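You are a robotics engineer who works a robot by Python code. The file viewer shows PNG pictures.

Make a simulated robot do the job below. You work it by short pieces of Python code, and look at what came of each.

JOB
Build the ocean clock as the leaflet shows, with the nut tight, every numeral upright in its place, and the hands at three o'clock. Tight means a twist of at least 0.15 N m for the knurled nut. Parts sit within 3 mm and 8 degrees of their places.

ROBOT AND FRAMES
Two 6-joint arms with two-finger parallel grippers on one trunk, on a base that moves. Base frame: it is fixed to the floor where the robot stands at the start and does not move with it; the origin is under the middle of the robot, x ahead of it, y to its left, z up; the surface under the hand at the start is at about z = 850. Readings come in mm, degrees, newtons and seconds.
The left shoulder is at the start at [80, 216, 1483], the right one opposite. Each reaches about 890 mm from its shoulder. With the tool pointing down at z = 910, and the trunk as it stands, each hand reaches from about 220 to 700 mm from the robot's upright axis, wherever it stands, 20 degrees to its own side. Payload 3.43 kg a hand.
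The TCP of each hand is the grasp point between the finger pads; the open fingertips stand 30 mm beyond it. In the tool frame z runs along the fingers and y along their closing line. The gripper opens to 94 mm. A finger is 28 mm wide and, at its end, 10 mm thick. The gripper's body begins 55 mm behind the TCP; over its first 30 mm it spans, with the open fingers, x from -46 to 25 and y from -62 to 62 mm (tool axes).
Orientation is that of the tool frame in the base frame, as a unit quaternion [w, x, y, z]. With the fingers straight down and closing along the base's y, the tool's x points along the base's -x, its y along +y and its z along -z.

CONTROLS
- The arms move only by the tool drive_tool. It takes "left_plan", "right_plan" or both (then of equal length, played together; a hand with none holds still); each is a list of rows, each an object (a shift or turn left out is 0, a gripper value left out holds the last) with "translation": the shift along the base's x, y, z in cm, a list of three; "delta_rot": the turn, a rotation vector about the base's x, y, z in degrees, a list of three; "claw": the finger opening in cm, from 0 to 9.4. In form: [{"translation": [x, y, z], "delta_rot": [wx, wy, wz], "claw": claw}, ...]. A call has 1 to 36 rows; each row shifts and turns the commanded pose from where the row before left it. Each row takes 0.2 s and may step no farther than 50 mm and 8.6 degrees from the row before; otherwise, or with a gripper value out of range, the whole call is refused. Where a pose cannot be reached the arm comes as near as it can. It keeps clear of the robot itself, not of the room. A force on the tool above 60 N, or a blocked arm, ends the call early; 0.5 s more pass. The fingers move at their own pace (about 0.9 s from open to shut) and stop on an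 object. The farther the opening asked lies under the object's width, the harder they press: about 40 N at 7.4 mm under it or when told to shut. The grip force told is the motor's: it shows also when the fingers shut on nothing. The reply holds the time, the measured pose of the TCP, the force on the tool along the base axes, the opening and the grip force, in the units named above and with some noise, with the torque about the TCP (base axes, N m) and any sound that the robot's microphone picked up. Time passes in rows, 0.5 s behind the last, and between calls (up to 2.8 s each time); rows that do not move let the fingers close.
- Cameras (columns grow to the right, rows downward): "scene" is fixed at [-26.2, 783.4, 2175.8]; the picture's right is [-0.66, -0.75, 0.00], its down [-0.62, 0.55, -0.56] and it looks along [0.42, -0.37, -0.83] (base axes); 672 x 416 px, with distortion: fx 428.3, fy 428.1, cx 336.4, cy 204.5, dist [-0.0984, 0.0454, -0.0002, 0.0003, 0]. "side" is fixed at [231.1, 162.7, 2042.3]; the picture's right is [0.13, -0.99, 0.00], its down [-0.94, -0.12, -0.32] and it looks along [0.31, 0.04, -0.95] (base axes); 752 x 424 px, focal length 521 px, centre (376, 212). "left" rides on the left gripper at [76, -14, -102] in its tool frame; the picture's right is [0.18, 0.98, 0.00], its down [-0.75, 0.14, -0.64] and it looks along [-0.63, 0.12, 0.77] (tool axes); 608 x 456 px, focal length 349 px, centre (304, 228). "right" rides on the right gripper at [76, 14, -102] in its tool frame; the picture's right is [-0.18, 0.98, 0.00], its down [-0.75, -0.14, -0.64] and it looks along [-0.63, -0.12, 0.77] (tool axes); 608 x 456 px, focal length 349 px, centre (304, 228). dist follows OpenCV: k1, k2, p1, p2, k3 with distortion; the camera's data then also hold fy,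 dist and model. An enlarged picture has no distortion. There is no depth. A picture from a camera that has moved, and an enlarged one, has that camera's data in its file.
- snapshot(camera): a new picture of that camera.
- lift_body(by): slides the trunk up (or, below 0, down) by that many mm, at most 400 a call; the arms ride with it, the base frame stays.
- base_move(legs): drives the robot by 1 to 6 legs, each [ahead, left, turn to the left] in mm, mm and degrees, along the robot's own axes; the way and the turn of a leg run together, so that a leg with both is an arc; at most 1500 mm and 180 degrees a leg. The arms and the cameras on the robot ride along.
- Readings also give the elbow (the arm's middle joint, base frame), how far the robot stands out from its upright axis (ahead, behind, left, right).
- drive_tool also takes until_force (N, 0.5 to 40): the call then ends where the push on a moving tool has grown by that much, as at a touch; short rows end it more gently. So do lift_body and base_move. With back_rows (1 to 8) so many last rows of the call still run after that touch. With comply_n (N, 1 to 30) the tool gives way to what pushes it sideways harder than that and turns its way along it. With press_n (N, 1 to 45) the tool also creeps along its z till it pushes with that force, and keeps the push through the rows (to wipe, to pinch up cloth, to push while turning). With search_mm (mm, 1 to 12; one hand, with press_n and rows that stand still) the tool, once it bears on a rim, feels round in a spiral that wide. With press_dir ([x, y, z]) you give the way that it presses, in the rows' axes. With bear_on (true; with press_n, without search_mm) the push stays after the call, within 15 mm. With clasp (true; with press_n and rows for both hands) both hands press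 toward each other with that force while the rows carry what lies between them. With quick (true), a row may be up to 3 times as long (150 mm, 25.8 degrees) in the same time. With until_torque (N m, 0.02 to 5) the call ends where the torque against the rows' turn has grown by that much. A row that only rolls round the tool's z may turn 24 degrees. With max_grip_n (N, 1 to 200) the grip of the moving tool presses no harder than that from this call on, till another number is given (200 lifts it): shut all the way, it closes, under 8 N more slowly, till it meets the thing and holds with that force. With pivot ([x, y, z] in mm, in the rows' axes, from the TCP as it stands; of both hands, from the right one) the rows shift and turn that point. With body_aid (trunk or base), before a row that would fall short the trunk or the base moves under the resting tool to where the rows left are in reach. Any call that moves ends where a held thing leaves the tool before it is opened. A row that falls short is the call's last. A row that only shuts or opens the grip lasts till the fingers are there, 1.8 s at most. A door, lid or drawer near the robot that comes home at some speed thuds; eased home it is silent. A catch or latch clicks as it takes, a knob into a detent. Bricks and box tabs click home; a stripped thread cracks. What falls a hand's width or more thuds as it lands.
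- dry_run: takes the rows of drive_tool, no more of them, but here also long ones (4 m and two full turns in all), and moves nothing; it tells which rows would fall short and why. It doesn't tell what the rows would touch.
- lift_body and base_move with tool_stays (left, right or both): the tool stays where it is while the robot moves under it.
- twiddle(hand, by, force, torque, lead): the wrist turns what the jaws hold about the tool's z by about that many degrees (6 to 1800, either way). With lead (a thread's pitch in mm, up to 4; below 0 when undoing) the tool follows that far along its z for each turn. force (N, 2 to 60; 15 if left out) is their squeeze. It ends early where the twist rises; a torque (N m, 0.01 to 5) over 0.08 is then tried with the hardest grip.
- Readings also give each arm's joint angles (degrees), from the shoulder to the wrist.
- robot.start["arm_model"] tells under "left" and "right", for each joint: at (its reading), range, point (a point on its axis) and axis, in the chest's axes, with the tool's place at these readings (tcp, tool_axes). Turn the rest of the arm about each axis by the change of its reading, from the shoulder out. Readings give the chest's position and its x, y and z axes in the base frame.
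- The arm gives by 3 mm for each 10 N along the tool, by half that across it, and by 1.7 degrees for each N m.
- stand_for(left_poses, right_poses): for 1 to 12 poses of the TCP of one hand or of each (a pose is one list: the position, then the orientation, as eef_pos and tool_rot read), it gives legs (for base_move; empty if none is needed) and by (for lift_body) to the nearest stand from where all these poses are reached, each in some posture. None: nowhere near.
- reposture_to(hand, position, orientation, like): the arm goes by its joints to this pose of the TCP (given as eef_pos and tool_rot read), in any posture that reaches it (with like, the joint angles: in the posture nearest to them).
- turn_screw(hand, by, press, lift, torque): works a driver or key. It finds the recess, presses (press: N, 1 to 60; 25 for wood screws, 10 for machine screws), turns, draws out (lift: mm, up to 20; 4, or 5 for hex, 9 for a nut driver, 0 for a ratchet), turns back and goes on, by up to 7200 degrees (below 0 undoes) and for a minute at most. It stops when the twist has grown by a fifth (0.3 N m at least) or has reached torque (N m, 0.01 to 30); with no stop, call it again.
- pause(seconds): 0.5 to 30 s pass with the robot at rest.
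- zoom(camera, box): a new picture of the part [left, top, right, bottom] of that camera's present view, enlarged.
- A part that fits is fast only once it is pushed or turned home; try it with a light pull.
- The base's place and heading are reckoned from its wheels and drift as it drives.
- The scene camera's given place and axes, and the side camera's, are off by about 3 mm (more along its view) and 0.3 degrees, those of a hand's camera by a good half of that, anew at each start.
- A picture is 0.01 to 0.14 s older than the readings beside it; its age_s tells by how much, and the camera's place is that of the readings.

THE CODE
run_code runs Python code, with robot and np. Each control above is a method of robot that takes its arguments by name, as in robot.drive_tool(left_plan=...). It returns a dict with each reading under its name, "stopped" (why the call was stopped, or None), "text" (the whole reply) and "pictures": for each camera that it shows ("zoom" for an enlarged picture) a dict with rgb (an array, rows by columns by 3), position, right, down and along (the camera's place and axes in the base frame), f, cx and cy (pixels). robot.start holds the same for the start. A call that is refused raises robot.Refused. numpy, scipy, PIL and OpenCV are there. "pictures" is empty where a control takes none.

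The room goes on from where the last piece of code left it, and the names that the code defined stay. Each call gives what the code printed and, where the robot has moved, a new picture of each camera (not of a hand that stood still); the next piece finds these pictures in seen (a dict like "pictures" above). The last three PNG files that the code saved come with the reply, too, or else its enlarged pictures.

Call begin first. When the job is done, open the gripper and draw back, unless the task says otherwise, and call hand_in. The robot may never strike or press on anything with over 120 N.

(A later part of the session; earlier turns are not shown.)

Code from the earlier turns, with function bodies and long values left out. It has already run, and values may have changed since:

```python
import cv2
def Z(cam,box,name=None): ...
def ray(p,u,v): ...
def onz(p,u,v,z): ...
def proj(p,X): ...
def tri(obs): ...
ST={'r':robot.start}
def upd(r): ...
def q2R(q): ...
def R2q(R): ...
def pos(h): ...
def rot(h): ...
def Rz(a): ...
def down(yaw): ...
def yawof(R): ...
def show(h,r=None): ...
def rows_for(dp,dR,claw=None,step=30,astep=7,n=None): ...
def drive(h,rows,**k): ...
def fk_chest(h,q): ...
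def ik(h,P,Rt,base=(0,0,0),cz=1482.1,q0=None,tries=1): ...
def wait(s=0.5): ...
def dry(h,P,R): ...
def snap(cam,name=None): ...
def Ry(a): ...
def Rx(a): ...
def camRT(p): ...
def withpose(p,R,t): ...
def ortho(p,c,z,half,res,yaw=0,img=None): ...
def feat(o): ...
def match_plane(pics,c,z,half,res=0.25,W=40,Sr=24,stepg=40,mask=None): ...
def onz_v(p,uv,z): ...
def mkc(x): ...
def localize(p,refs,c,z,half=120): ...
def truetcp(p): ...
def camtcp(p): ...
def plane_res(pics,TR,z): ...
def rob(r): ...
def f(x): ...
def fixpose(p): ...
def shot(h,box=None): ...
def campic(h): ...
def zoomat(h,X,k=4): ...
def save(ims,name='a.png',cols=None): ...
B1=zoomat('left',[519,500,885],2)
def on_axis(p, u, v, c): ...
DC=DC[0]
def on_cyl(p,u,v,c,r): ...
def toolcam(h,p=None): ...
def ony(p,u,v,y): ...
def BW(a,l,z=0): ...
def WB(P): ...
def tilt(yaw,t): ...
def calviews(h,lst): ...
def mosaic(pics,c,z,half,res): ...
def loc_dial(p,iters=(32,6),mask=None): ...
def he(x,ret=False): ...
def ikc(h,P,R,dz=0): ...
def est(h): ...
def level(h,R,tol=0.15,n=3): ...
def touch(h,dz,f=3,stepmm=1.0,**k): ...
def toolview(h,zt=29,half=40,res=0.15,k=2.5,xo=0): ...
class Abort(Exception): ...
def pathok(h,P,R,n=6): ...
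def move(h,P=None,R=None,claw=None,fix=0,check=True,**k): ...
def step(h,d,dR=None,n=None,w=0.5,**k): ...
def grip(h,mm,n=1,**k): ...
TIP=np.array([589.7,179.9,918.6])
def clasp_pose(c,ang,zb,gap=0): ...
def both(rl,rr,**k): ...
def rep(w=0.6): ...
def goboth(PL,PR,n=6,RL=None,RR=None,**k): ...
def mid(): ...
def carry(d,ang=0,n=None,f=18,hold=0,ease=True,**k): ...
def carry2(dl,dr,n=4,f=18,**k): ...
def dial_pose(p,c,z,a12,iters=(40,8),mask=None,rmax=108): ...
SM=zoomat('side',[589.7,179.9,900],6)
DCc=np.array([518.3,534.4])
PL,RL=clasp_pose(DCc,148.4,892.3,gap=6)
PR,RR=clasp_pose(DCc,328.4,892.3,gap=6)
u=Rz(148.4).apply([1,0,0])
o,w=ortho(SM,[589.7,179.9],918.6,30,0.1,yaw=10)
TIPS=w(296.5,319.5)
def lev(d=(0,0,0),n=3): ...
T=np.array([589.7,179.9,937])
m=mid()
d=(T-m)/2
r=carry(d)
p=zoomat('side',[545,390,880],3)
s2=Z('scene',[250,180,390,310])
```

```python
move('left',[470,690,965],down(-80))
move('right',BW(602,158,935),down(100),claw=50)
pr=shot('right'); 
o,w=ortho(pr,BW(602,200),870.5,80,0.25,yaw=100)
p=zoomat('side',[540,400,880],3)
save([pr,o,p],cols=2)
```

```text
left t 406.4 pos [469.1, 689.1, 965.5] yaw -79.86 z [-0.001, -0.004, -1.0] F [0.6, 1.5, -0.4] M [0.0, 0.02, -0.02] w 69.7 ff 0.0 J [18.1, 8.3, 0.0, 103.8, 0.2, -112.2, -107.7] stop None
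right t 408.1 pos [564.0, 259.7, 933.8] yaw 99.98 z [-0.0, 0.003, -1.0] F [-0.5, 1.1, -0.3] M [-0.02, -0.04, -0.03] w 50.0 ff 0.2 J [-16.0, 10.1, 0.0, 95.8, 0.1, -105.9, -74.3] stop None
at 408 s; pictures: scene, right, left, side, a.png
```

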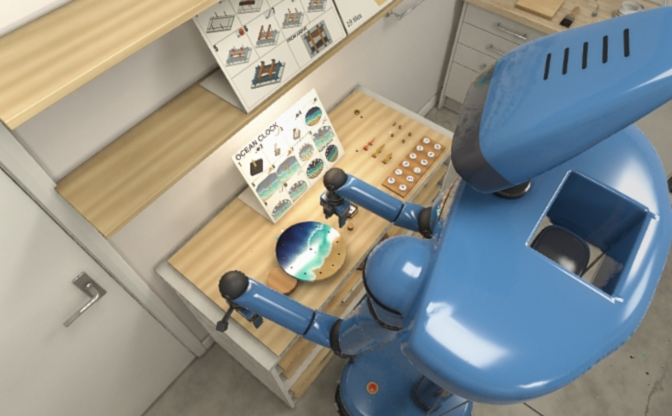

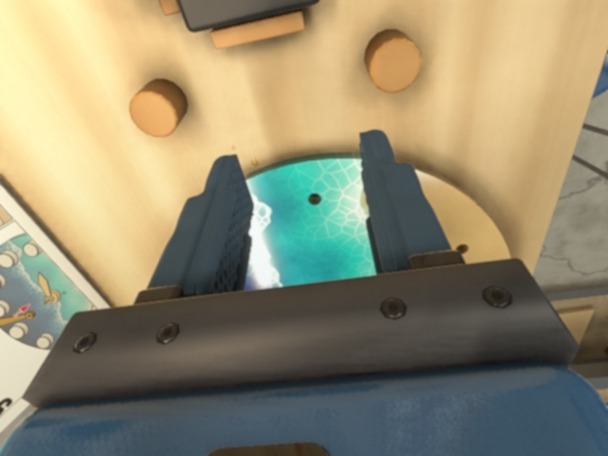

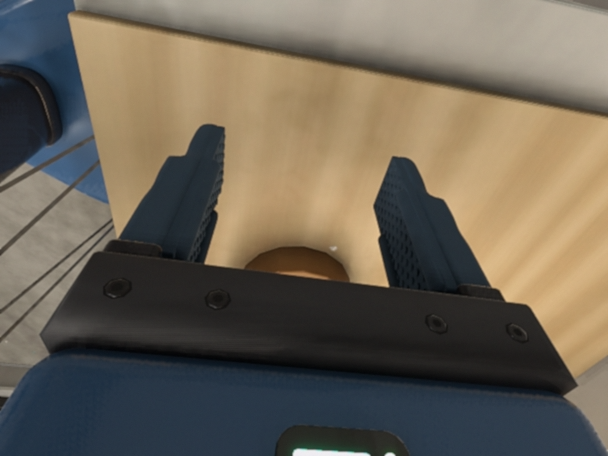

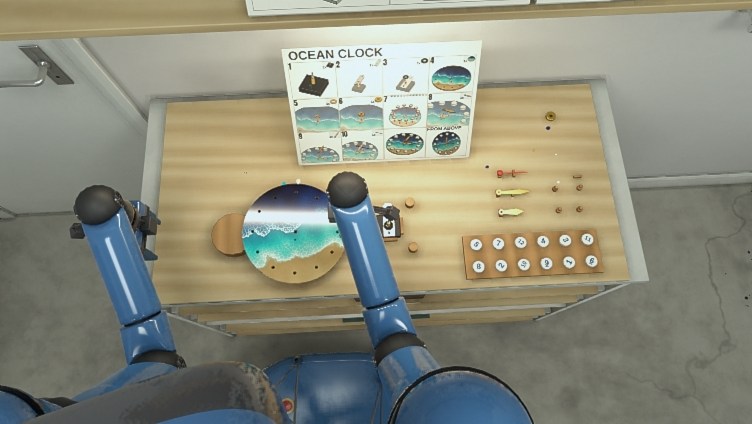

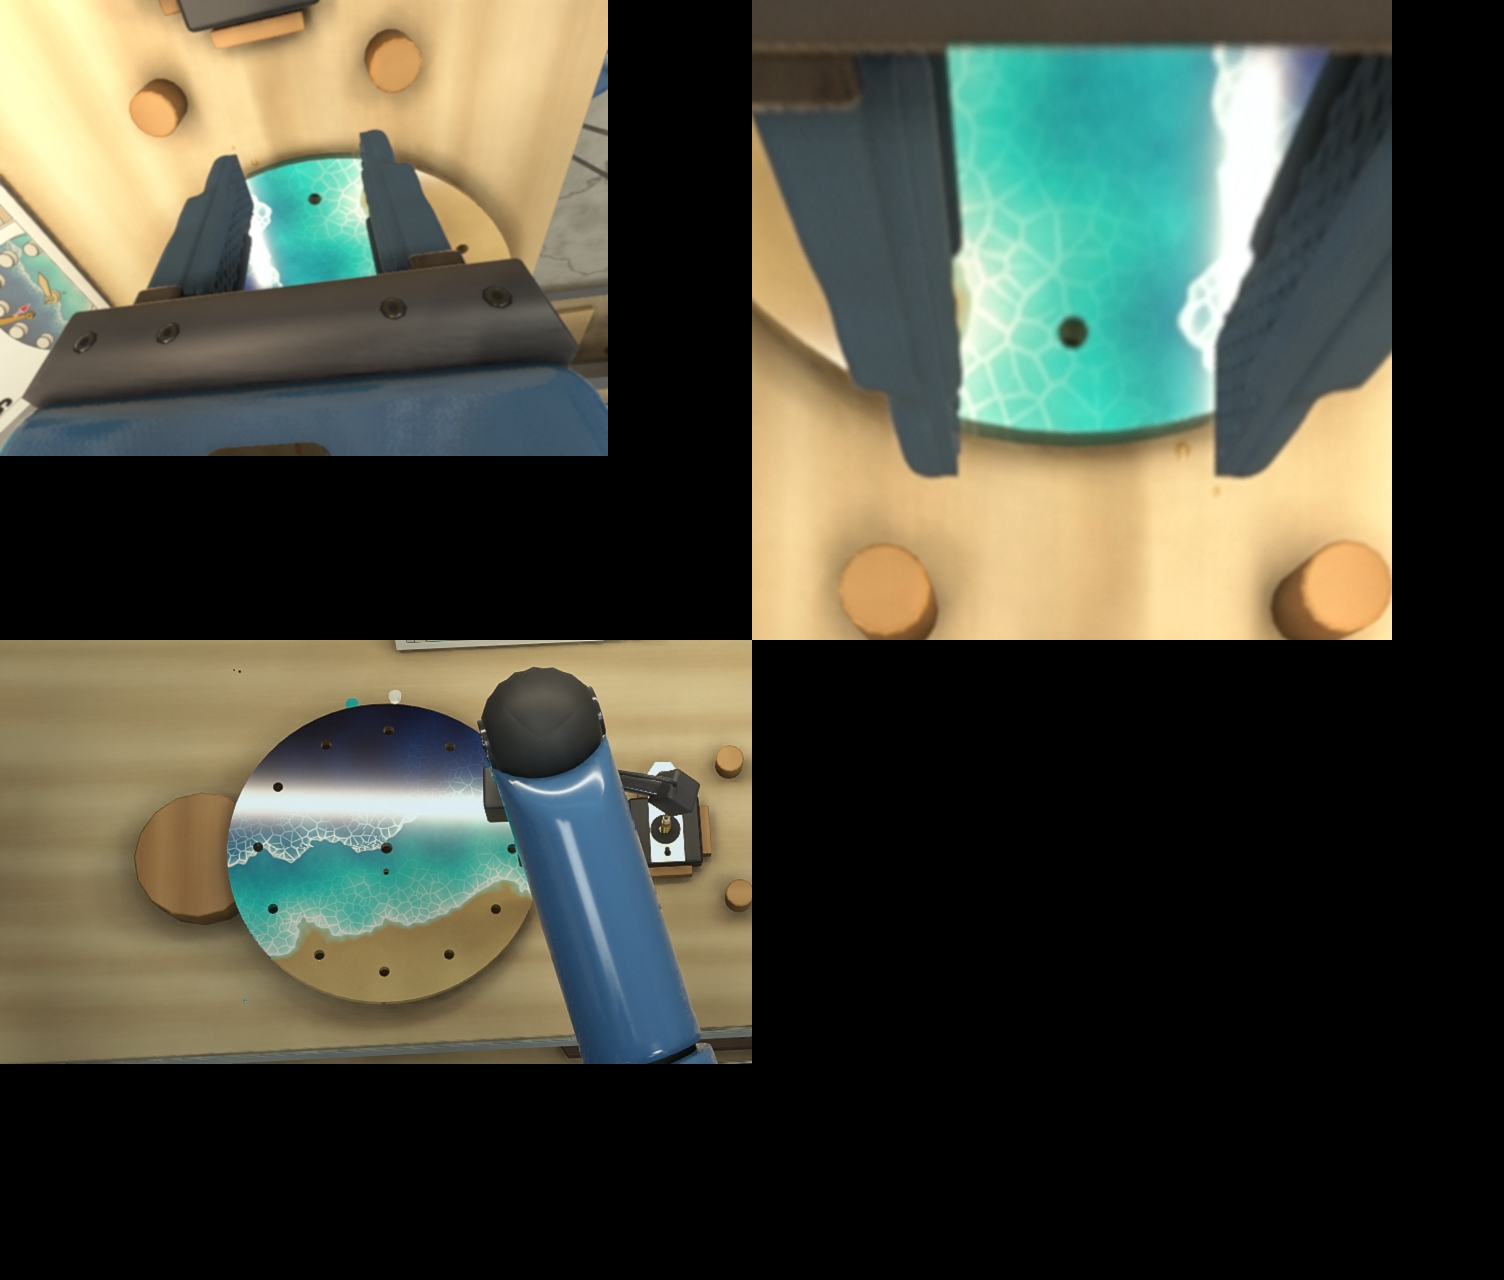

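```python
move('right',BW(603,156,925),down(100),verbose=False)
step('right',[0,0,-30],n=10,until_force=3)
ul=Rz(100).apply([1,0,0])
for i in range(3):
    r=step('right',ul*30,n=10,until_force=12); print(WB(pos('right')))
    if r['stopped']: break
p=zoomat('side',[530,450,880],3); save([p,shot('right')])
```

```text
right [567.8, 257.9, 894.7] meanF [-0.01, -0.1, -0.51] M [0.0, 0.02, -0.02] w 50.0
right [562.3, 287.5, 895.0] meanF [0.3, -2.08, 1.22] M [-0.06, 0.03, 0.05] w 50.0
[603.68 185.49 895.  ]
right [558.1, 316.9, 895.3] meanF [0.21, -1.96, 0.38] M [-0.05, 0.01, 0.02] w 50.0
[604.65 215.17 895.3 ]
right [552.2, 348.3, 895.9] meanF [0.07, -2.24, 0.59] M [-0.02, -0.01, 0.02] w 50.0
[604.29 247.12 895.9 ]
at 421 s; pictures: scene, right, side, a.png
```

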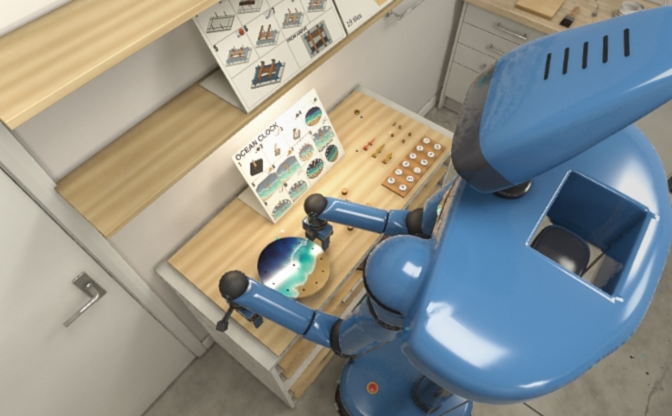

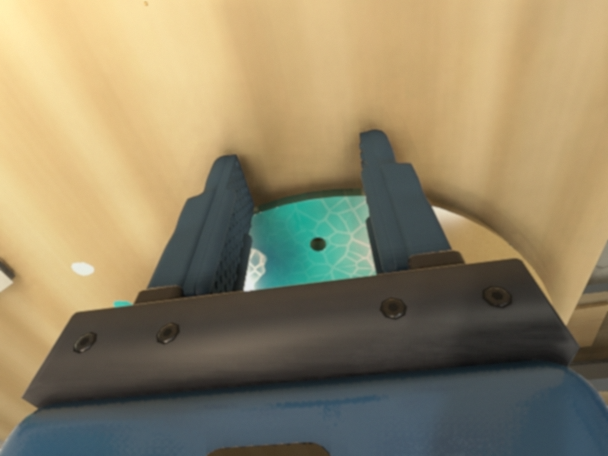

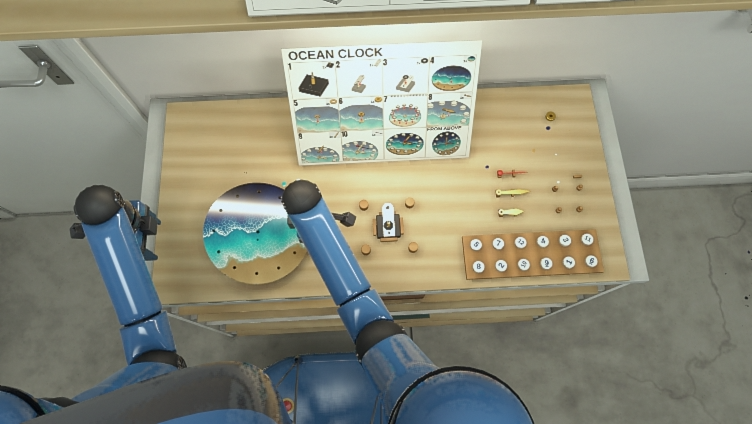

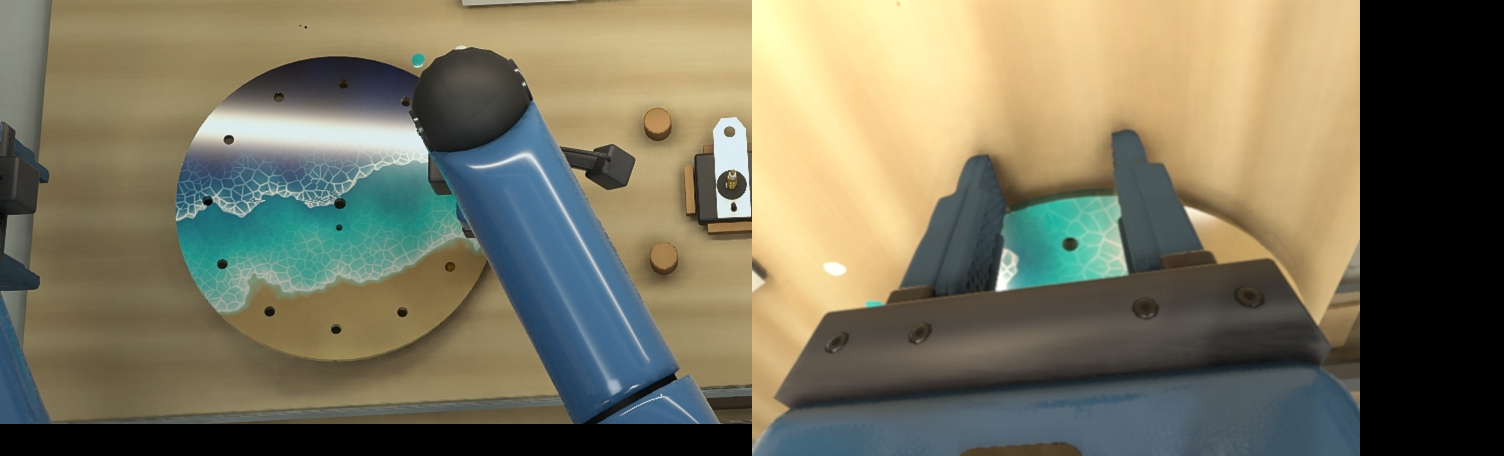

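```python
r=step('right',ul*17,n=10,until_force=10); print(WB(pos('right')))
a=shot('right')
r=step('right',ul*6+[0,0,26],n=14,until_force=10); print(WB(pos('right')))
p=zoomat('side',[530,450,880],3); save([a,shot('right'),p])
```

```text
right [550.1, 366.2, 895.7] meanF [-0.11, -1.14, -0.09] M [-0.02, -0.01, 0.0] w 50.0
[605.33 265.11 895.7 ]
right [549.3, 371.1, 922.1] meanF [-0.08, -1.44, -0.02] M [0.0, -0.01, 0.0] w 50.0
[605.4  270.08 922.1 ]
at 427 s; pictures: scene, right, side
```

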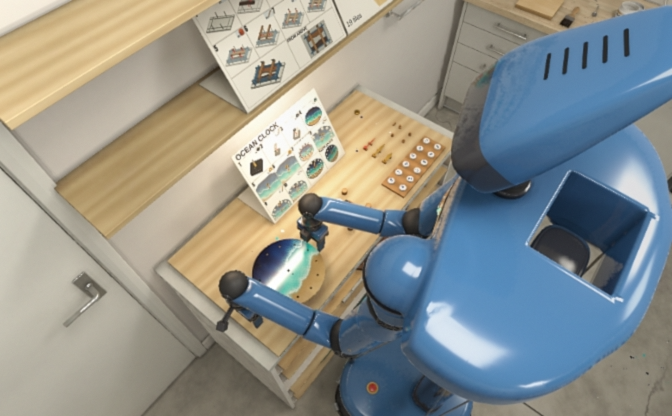

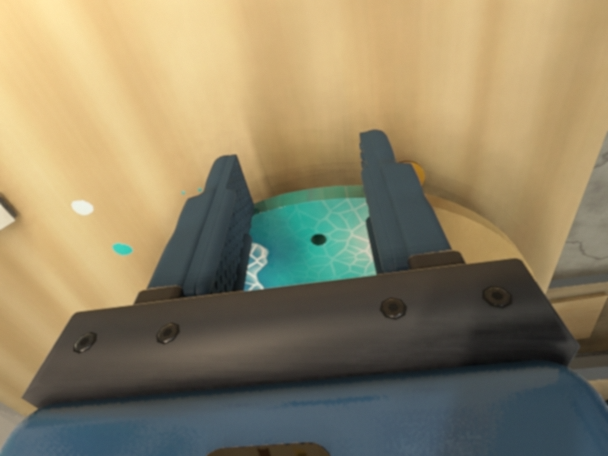

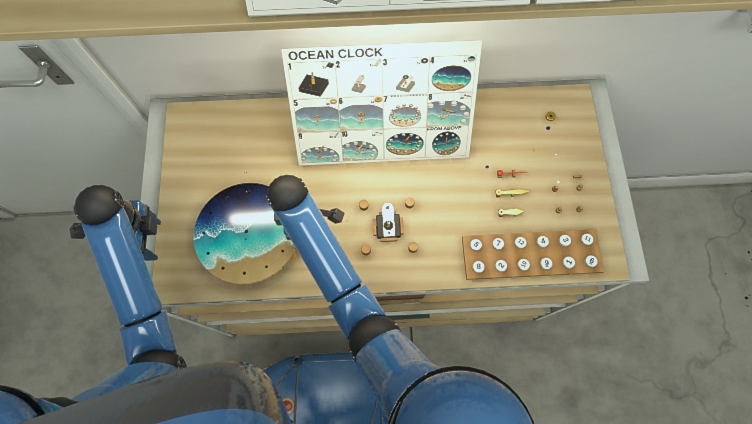

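```python
r=step('right',ul*30+[0,0,-3],n=12,until_force=10); print(WB(pos('right')))
move('right',pos('right')-ul*15,down(100),claw=70)
p=zoomat('side',[520,520,900],3.5); D=dial_pose(p,BW(604,427),900.5,8); print(D)
save([p,shot('right')])
```

```text
right [545.9, 400.8, 918.2] meanF [-0.23, -1.3, 0.15] M [-0.04, 0.01, 0.08] w 50.0
[607.2  299.92 918.2 ]
right t 432.2 pos [545.8, 387.2, 918.6] yaw 99.98 z [-0.001, -0.004, -1.0] F [0.0, -0.1, 0.2] M [-0.02, 0.01, -0.02] w 70.3 ff 0.1 J [-31.2, 18.6, 0.0, 81.2, 0.0, -99.9, -59.1] stop None
(array([519.84, 529.21]), np.float64(9.460937583712859), np.float64(1.01251029733336), 234)
at 432 s; pictures: scene, right, side, a.png
```

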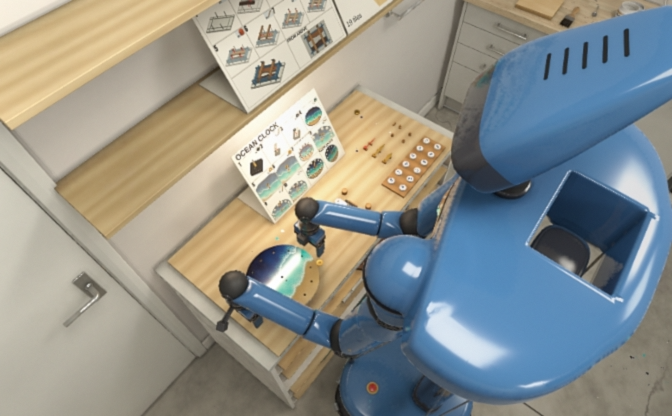

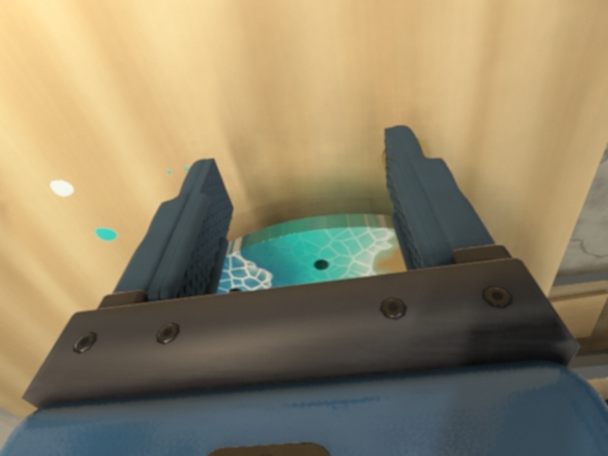

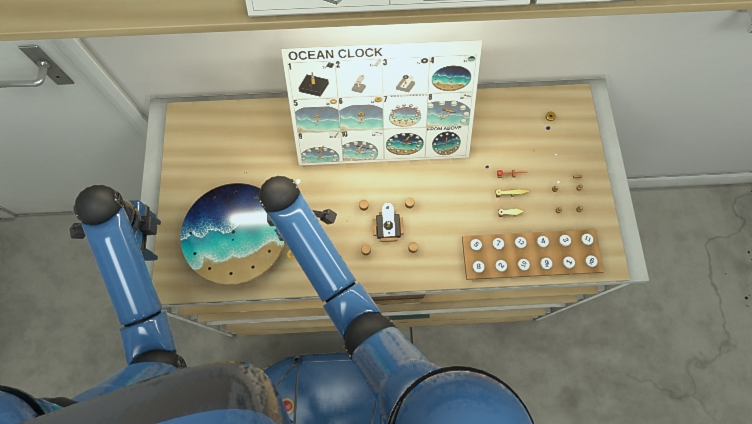

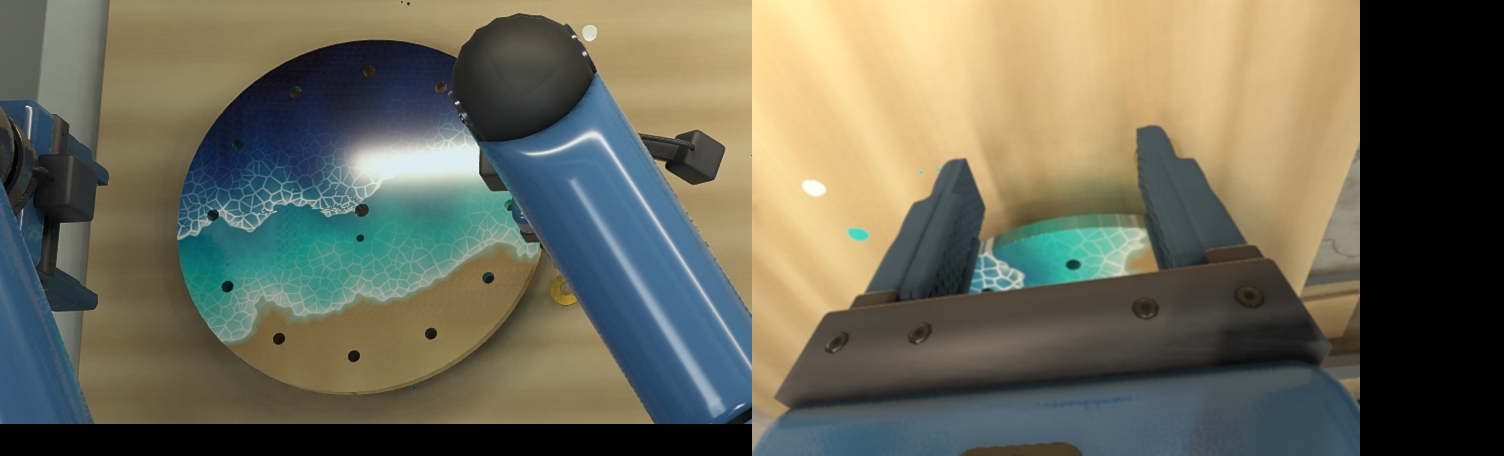

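```python
TL=16; DCc=D[0]+[0.7,0.3]
PL,RL=clasp_pose(DCc,100,892.3,gap=7); PR,RR=clasp_pose(DCc,280,892.3,gap=7)
for c,zb in [(DCc,892),(DCc,930),((555,355),930),(TIP,930),(TIP,882)]: print(ikc('left',*clasp_pose(c,100,zb)),ikc('right',*clasp_pose(c,280,zb)))
move('right',PR-ul*8+[0,0,10],RR); move('left',PL+ul*8+[0,0,35],RL); move('left',PL+ul*8+[0,0,10],RL)
level('left',RL);level('right',RR)
goboth(PL,PR,n=5,until_force=3); rep()
r=both(rows_for(-ul*7,None,n=7),rows_for(ul*7,None,n=7),until_force=1.5); rep()
def views(k=2): return [zoomat(h,pos(h)+rot(h).apply([-25,0,20]),k) for h in ('left','right')]
save(views())
```

```text
(np.float64(0.0), array([  20.,   12.,    0.,   87.,   16., -104., -106.])) (np.float64(0.0), array([-26.,  16.,   0.,  82.,  14., -91., -63.]))
(np.float64(0.0), array([  20.,   13.,    0.,   93.,   16., -111., -104.])) (np.float64(0.0), array([-26.,  16.,   0.,  88.,  14., -97., -61.]))
(np.float64(0.0), array([  -5.,   10.,    0.,   97.,   17., -105.,  -80.])) (np.float64(0.0), array([  -3.,   10.,    0.,   97.,   17., -105.,  -83.]))
(np.float64(0.0), array([-27.,  18.,   0.,  85.,  14., -96., -60.])) (np.float64(0.0), array([  20.,   15.,    0.,   90.,   16., -110., -106.]))
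(np.float64(0.0), array([-27.,  18.,   0.,  77.,  14., -88., -62.])) (np.float64(0.0), array([  20.,   14.,    0.,   82.,   15., -102., -108.]))
right t 434.0 pos [546.7, 384.0, 919.0] yaw 100.17 z [-0.05, 0.277, -0.96] F [0.1, 0.6, 0.2] M [-0.01, -0.02, -0.02] w 70.3 ff 0.1 J [-24.5, 13.8, 0.0, 86.6, 15.0, -93.4, -64.1] stop None
left t 436.0 pos [494.7, 673.3, 943.0] yaw -79.99 z [0.05, -0.264, -0.963] F [0.0, -0.3, -0.1] M [0.02, 0.0, 0.02] w 69.7 ff 0.0 J [21.6, 12.4, 0.0, 93.2, 15.5, -110.6, -106.5] stop None
left t 437.2 pos [497.3, 673.3, 919.3] yaw -79.97 z [0.042, -0.271, -0.962] F [0.7, 0.8, -0.1] M [0.04, -0.01, -0.01] w 69.7 ff 0.0 J [21.5, 12.3, 0.0, 88.8, 15.3, -106.7, -107.5] stop None
left [497.8, 665.9, 908.9] F [0.01, -0.27, -0.02] M [-0.02, 0.02, 0.02] w 69.7
right [543.7, 394.4, 909.2] F [0.22, 0.04, -0.17] M [0.02, 0.03, -0.02] w 70.3
stopped: stopped in row 5 (left hand): the force on the tool changed by as much as was asked; the commanded pose now lies on the row's line, as far along as the tool got
left [497.5, 661.9, 908.4] F [0.35, -0.12, -0.1] M [0.01, -0.01, 0.03] w 69.7
right [543.0, 397.1, 908.9] F [0.12, 0.05, 0.15] M [-0.01, -0.02, 0.03] w 70.3
at 447 s; pictures: scene, right, left, side, a.png
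```

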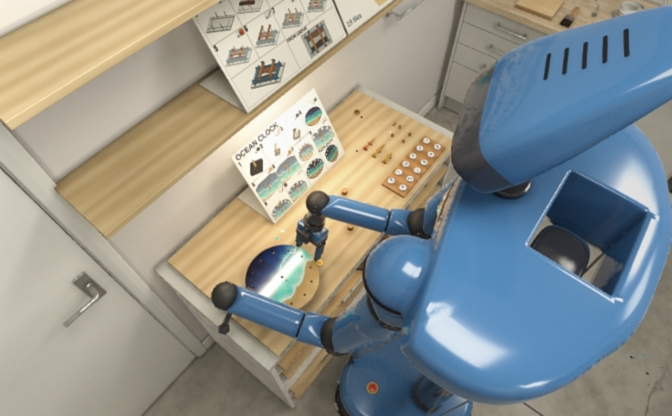

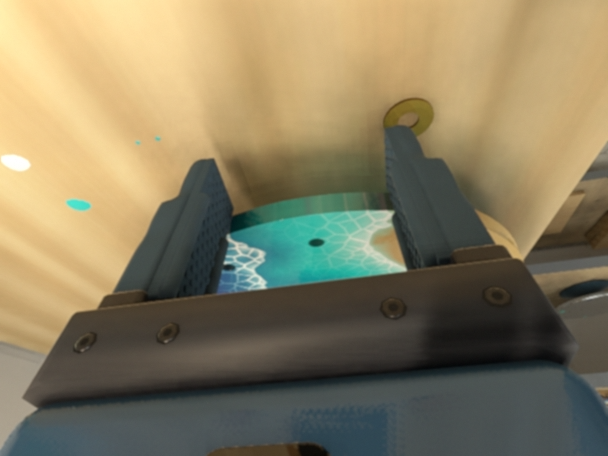

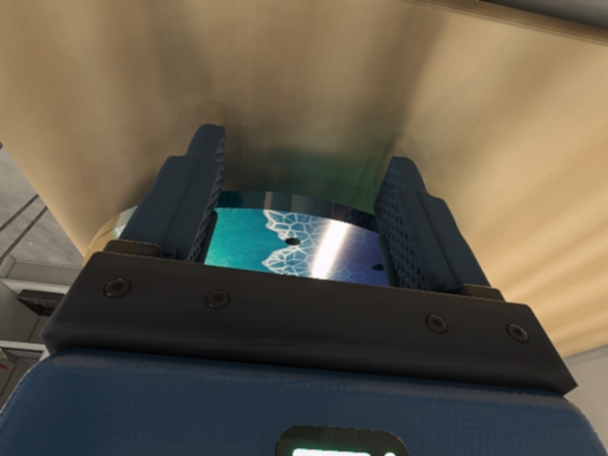

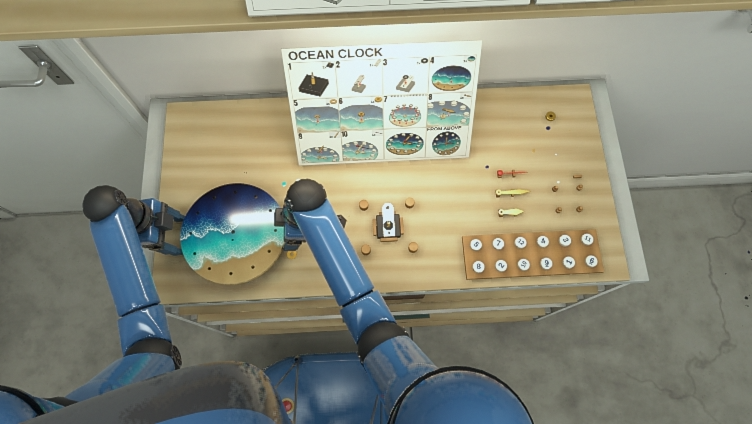

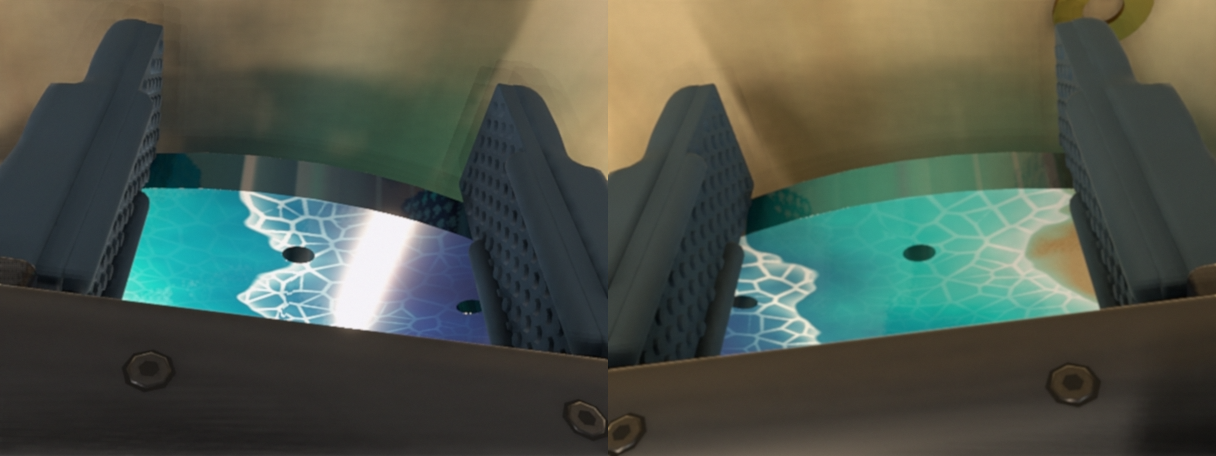

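```python
V=[zoomat('left',pos('left')+rot('left').apply([-13,35,20]),6),zoomat('right',pos('right')+rot('right').apply([-13,-35,20]),6)]
import copy
ims=[]
for h,p,y in (('left',V[0],35),('right',V[1],-35)):
    t=toolcam(h,p); im=p['rgb'].copy()
    for z in (30,25,20,15,10):
        u,v=proj(t,[-12.5,y,z]); cv2.circle(im,(int(u),int(v)),2,(255,0,0),-1); cv2.putText(im,str(z),(int(u)+6,int(v)+4),0,0.45,(255,255,0),1)
    ims.append(im)
save(ims)
print(on_cyl(B1,300,207,DC,117.9),on_cyl(B1,300,183,DC,117.9))
```

```text
[516.78 414.7  896.68] [517.82 414.69 888.67]
at 447 s; pictures: a.png
```

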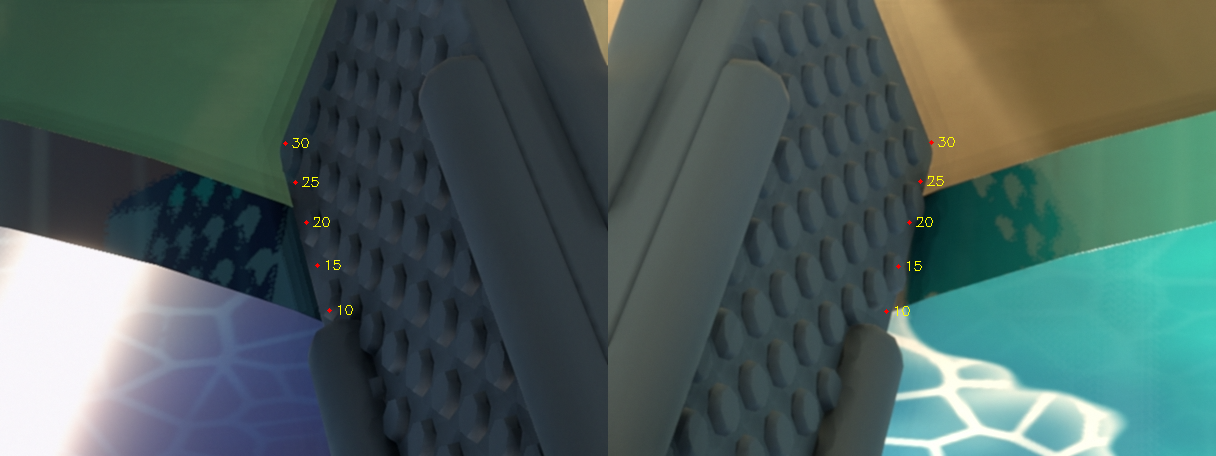

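```python
both(rows_for(ul*1.5+[0,0,-3],None,n=2),rows_for(-ul*1.5+[0,0,-3],None,n=2)); rep()
def sq(): 
    r=ST['r']; return (np.array(r['left_mean force'])@ul-np.array(r['right_mean force'])@ul)/2
for i in range(6):
    both(rows_for(-ul*1.2,None,n=2),rows_for(ul*1.2,None,n=2)); rep(); print('squeeze',sq())
    if sq()>21: break
both(rows_for([0,0,5],None,n=4),rows_for([0,0,5],None,n=4)); rep(); print('squeeze',sq())
def rimviews():
    V=[zoomat('left',pos('left')+rot('left').apply([-13,35,20]),6),zoomat('right',pos('right')+rot('right').apply([-13,-35,20]),6)]
    ims=[]
    for h,p,y in (('left',V[0],35),('right',V[1],-35)):
        t=toolcam(h,p); im=p['rgb'].copy()
        for z in (30,25,20,15,10):
            u,v=proj(t,[-12.5,y,z]); cv2.circle(im,(int(u),int(v)),2,(255,0,0),-1); cv2.putText(im,str(z),(int(u)+6,int(v)+4),0,0.45,(255,255,0),1)
        ims.append(im[80:380,150:450])
    return ims
save(rimviews())
```

```text
left [497.1, 663.2, 906.5] F [0.28, 0.17, 0.11] M [-0.02, 0.01, 0.0] w 69.7
right [542.6, 395.8, 906.1] F [-0.35, 0.05, 0.07] M [-0.03, 0.03, -0.02] w 70.3
left [498.2, 662.4, 906.0] F [-0.03, 0.25, -0.07] M [0.02, 0.01, -0.01] w 69.7
right [542.2, 396.0, 906.9] F [-0.06, -0.12, -0.15] M [0.03, -0.01, 0.02] w 70.3
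squeeze 0.17958471164225454
left [498.1, 661.3, 906.0] F [-0.45, 1.16, 0.27] M [0.04, 0.0, -0.1] w 69.8
right [544.4, 397.9, 906.7] F [0.14, -0.74, -0.04] M [-0.04, 0.03, -0.01] w 70.3
squeeze 0.9867935777733421
left [498.0, 661.0, 906.0] F [-1.12, 4.45, 0.5] M [0.08, 0.03, -0.17] w 69.8
right [544.8, 398.2, 906.5] F [0.73, -3.59, 0.4] M [-0.05, -0.03, -0.02] w 70.4
squeeze 4.119551731450987
left [498.1, 660.8, 906.1] F [-1.81, 7.79, 0.05] M [0.13, 0.06, -0.2] w 70.0
right [544.8, 398.3, 906.3] F [1.79, -6.93, 0.28] M [-0.1, -0.06, -0.03] w 70.4
squeeze 7.5607517819703265
left [497.9, 660.2, 906.5] F [-1.47, 10.37, -0.7] M [0.17, 0.07, -0.16] w 70.0
right [544.0, 398.4, 905.5] F [2.11, -9.99, -0.38] M [-0.18, -0.1, 0.04] w 70.5
squeeze 10.336173163688084
left [498.1, 660.1, 906.6] F [-2.49, 12.44, -0.94] M [0.2, 0.08, -0.18] w 70.0
right [543.8, 398.4, 905.5] F [3.32, -12.08, -0.01] M [-0.21, -0.08, 0.04] w 70.5
squeeze 12.578191008052105
left [497.8, 659.9, 909.9] F [-2.77, 12.79, -1.72] M [0.24, 0.1, -0.26] w 70.0
right [544.2, 396.5, 910.2] F [2.43, -13.0, -1.74] M [-0.2, -0.12, 0.01] w 70.5
squeeze 13.150581237026442
at 457 s; pictures: scene, side, a.png
```

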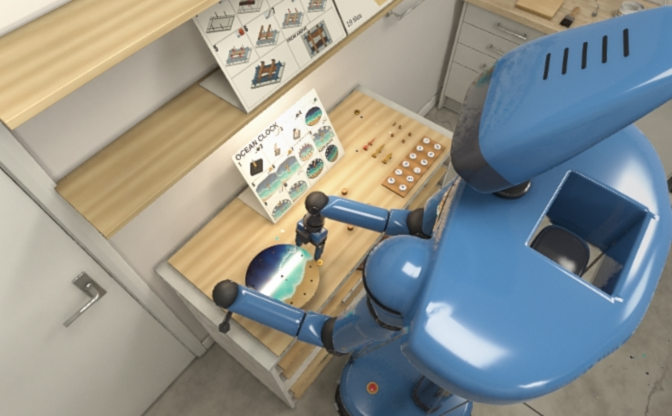

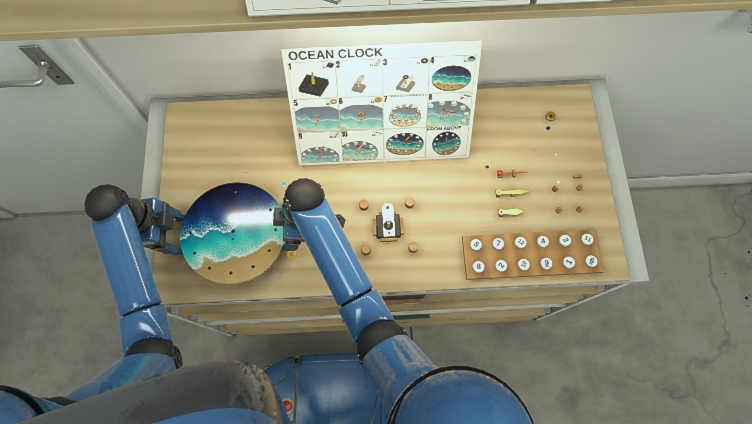

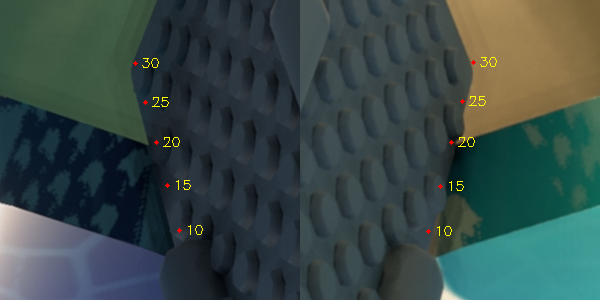

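```python
def hold(pr=True):
    r=wait(0.5); fl,fr=np.array(r['left_mean force']),np.array(r['right_mean force'])
    if pr: print('mid',mid(),'dz %.1f'%(pos('left')[2]-pos('right')[2]),'sq %.1f'%sq(),'net',fl+fr,'Fz',fl[2],fr[2],'Mz',r['left_moment'][2],r['right_moment'][2],'gap %.1f'%np.linalg.norm(pos('left')-pos('right')))
    return fl+fr
def pcarry(d,ang=0,v=5,dz=0,ds=0,n=None):
    d=np.array(d,float); n=n or max(2,int(np.ceil(max(np.linalg.norm(d)/v,abs(ang)/1.5))))
    wv=np.ones(n+2 if n>2 else n); 
    if n>2: wv[0]=wv[-1]=0.33; wv[1]=wv[-2]=0.67
    wv/=wv.sum(); u=pos('left')-pos('right'); u[2]=0; u/=np.linalg.norm(u)
    mk=lambda dd:[{'translation':(dd*x/10).tolist(),'delta_rot':[0,0,float(ang*x)]} for x in wv]
    k={'pivot':(mid()-pos('right')).tolist()} if ang else {}
    return both(mk(d+[0,0,dz/2]-u*ds),mk(d-[0,0,dz/2]+u*ds),**k)
both(rows_for(-ul*2,Rz(-0.7),n=3),rows_for(ul*2,None,n=3)); hold()
pcarry([0,0,0],ds=2.5); hold(); a=rimviews()
for d in (-25,50,-25):
    pcarry(ul*d); hold()
wait(5); hold()
save(a+rimviews())
```

```text
mid [521.37 528.97 897.07] dz 2.8 sq 18.7 net [ 0.17  0.16 -3.64] Fz -1.63 -2.01 Mz 0.12 -0.07 gap 265.5
mid [521.27 529.29 897.41] dz 3.2 sq 24.7 net [ 0.17 -0.78 -3.25] Fz -1.26 -1.99 Mz -0.04 0.05 gap 265.6
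mid [524.97 504.23 896.92] dz 4.1 sq 27.8 net [ 0.   -0.32 -2.85] Fz -1.14 -1.71 Mz -0.04 0.1 gap 265.3
mid [516.63 553.17 897.26] dz 2.4 sq 25.6 net [-0.41  0.35 -2.97] Fz -1.15 -1.82 Mz -0.15 -0.06 gap 265.8
mid [521.   529.14 897.38] dz 3.4 sq 25.7 net [-0.33  0.15 -3.32] Fz -1.57 -1.75 Mz -0.03 0.03 gap 265.2
mid [521.   529.14 897.38] dz 3.4 sq 25.4 net [-0.08  0.13 -3.52] Fz -1.53 -1.99 Mz -0.05 0.06 gap 265.2
at 474 s; pictures: scene, side, a.png
```

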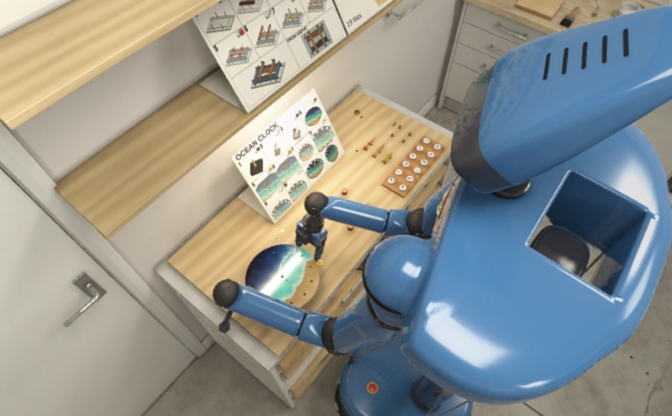

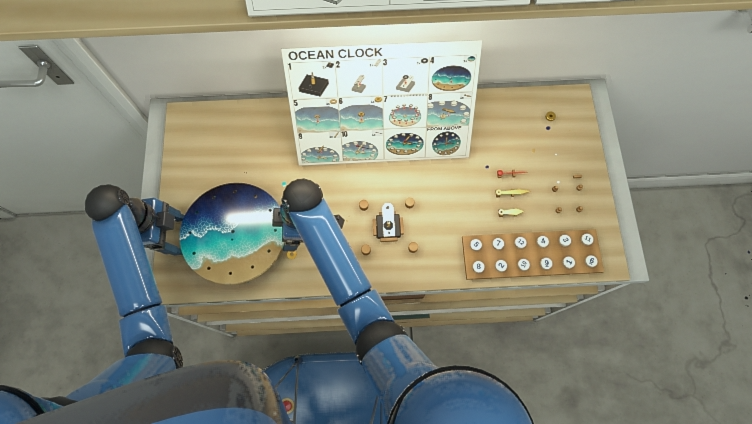

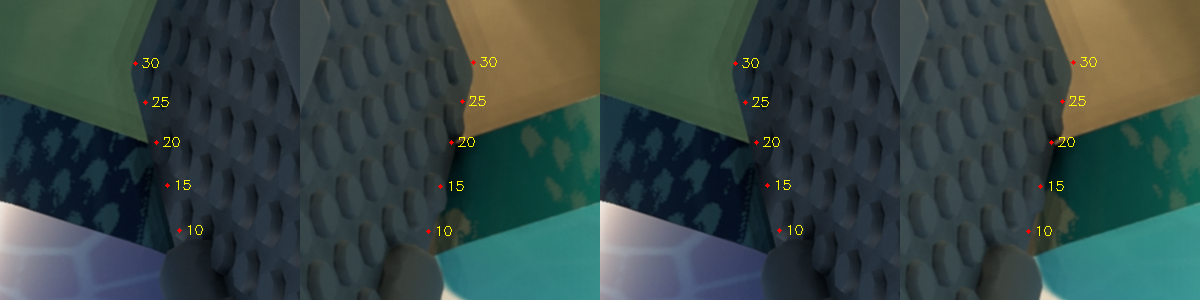

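```python
def stage(a,l,z):
    T=BW(a,l,z); m=mid(); dz=pos('left')[2]-pos('right')[2]; s=sq()
    r=pcarry(T-m,dz=-dz*0.7,ds=float(np.clip((25-s)/2.4,-1.5,2)) if abs(25-s)>2.5 else 0)
    net=hold()
    if r['stopped'] or sq()<16 or sq()>40 or not(-5.5<net[2]<-1.5): raise Abort('check')
print(WB(mid()),WB(TIP))
for a,l,z in [(605,432,902),(606,392,902),(607,352,902),(608,312,906),(609,272,914)]:
    stage(a,l,z)
save(rimviews())
```

```text
[604.97 430.63 897.38] [611.98  74.77 918.6 ]
mid [520.51 530.83 901.4 ] dz 0.6 sq 26.1 net [ 0.3   0.09 -3.42] Fz -1.18 -2.24 Mz -0.13 -0.03 gap 265.3
mid [528.68 491.6  902.32] dz -1.9 sq 26.3 net [ 0.43 -0.38 -3.44] Fz -1.75 -1.69 Mz 0.02 0.15 gap 266.3
mid [535.56 453.35 903.41] dz -0.8 sq 28.5 net [-3.51  4.43  1.35] Fz 3.18 -1.83 Mz -0.08 -0.02 gap 265.4
Traceback (most recent call last):
  File "code64", line 9, in <module>
    stage(a,l,z)
    ~~~~~^^^^^^^
  File "code64", line 6, in stage
    if r['stopped'] or sq()<16 or sq()>40 or not(-5.5<net[2]<-1.5): raise Abort('check')
                                                                    ^^^^^^^^^^^^^^^^^^^^
Abort: check
at 481 s; pictures: scene, right, left, side
```

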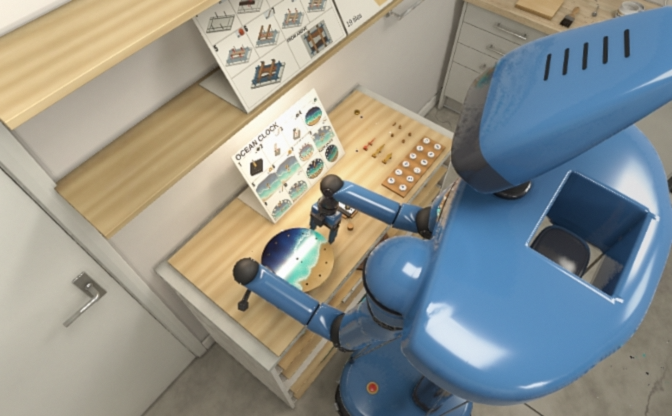

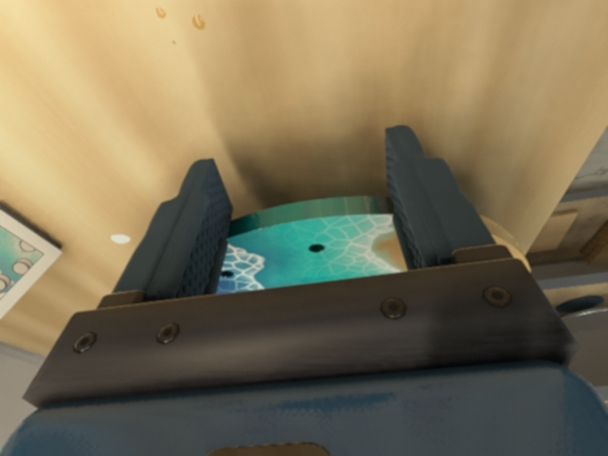

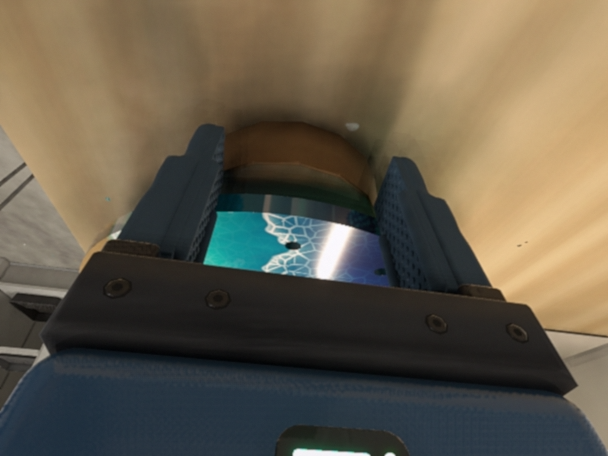

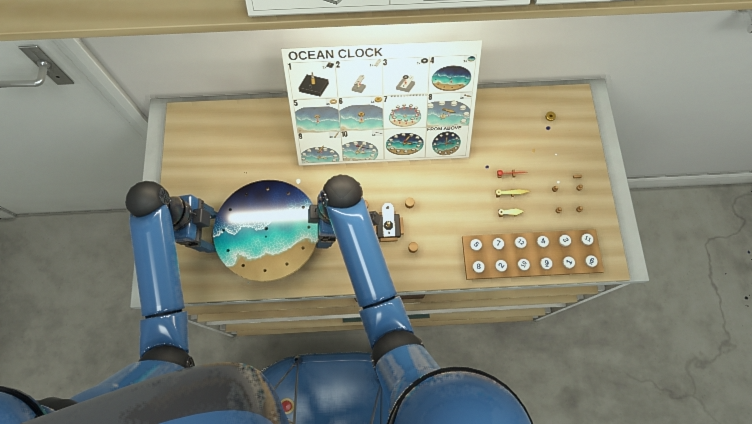

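```python
pcarry(ul*7+[0,0,3]); hold()
for a,l,z in [(607,360,918),(608,320,918),(609,280,918),(610,245,925),(610,220,933)]:
    stage(a,l,z)
save(rimviews())
```

```text
mid [535.97 459.24 905.34] dz -2.4 sq 25.2 net [-0.44  0.19 -3.57] Fz -1.82 -1.75 Mz 0.0 0.03 gap 264.5
mid [534.65 458.87 917.88] dz 0.7 sq 27.9 net [ 0.36 -0.42 -3.25] Fz -1.71 -1.54 Mz -0.1 -0.09 gap 265.3
mid [543.18 421.2  917.58] dz 0.2 sq 25.1 net [ 0.25 -0.29 -3.4 ] Fz -1.88 -1.52 Mz 0.01 -0.02 gap 265.7
mid [550.44 380.41 917.79] dz -1.0 sq 24.7 net [ 0.23 -0.19 -3.23] Fz -1.79 -1.44 Mz 0.05 0.03 gap 264.4
mid [559.27 348.37 925.7 ] dz -2.0 sq 24.2 net [ 0.49  0.18 -3.48] Fz -2.12 -1.36 Mz 0.03 -0.01 gap 267.5
mid [562.43 322.93 932.33] dz 0.6 sq 22.7 net [ 0.23  0.41 -2.69] Fz -1.56 -1.13 Mz 0.05 0.03 gap 265.8
at 496 s; pictures: scene, right, left, side, a.png
```

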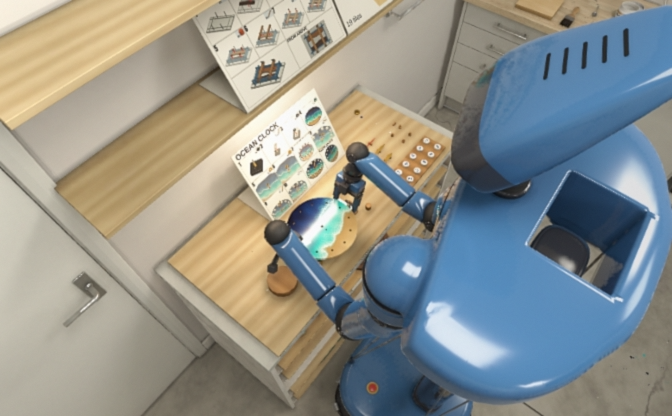

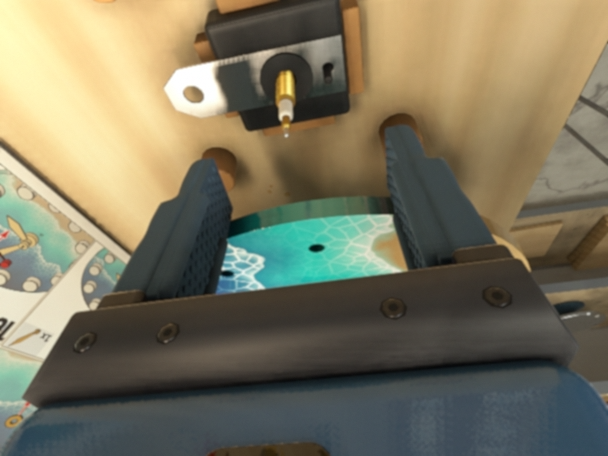

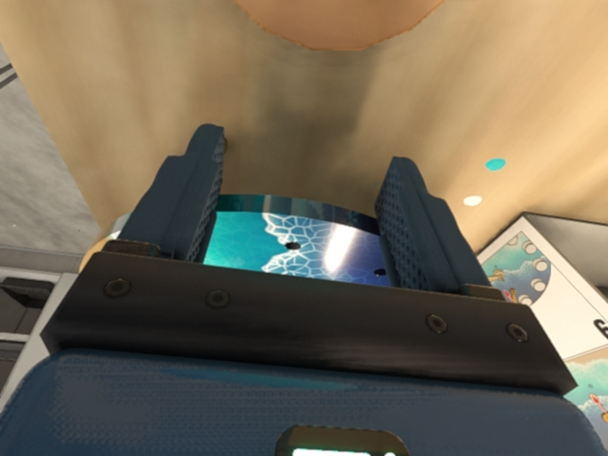

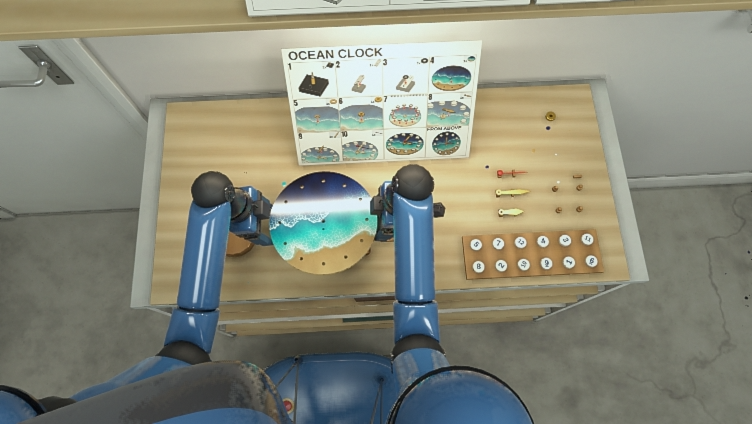

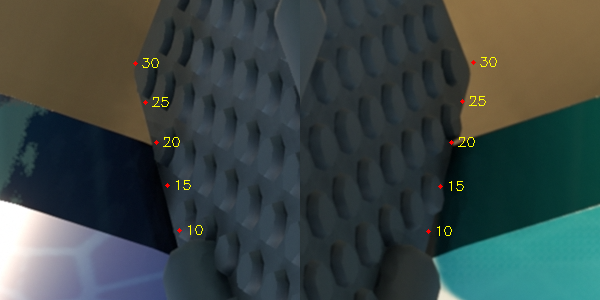

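```python
for a,l,z in [(611,184,932),(611,148,932),(612,112,932),(612,75,930)]:
    stage(a,l,z)
def dmeas(k=3.5):
    zt=mid()[2]+4.7
    p=zoomat('side',[589,180,zt],k); D=dial_pose(p,mid()-[2,0,0],zt,10); print('top z %.1f'%zt,D,'off',TIPS[:2]-D[0]); return p,D
p,D=dmeas(); save([p]+rimviews(),cols=3)
```

```text
mid [569.5  286.16 932.19] dz -1.4 sq 24.4 net [-0.23 -0.17 -3.59] Fz -2.12 -1.47 Mz 0.02 0.0 gap 264.9
mid [575.78 252.5  931.42] dz -2.0 sq 21.9 net [-0.43  0.06 -3.1 ] Fz -1.87 -1.23 Mz 0.11 0.09 gap 266.5
mid [582.95 216.47 932.72] dz -1.0 sq 26.7 net [-0.18 -0.37 -3.48] Fz -1.86 -1.62 Mz 0.13 0.14 gap 264.7
mid [589.72 181.01 930.25] dz 0.2 sq 25.0 net [-0.18 -0.21 -3.23] Fz -1.65 -1.58 Mz 0.07 0.08 gap 265.2
top z 935.0 (array([588.44, 182.3 ]), np.float64(9.571867927921483), np.float64(1.0141026604890846), 225) off [-0.72 -2.39]
at 507 s; pictures: scene, right, left, side
```

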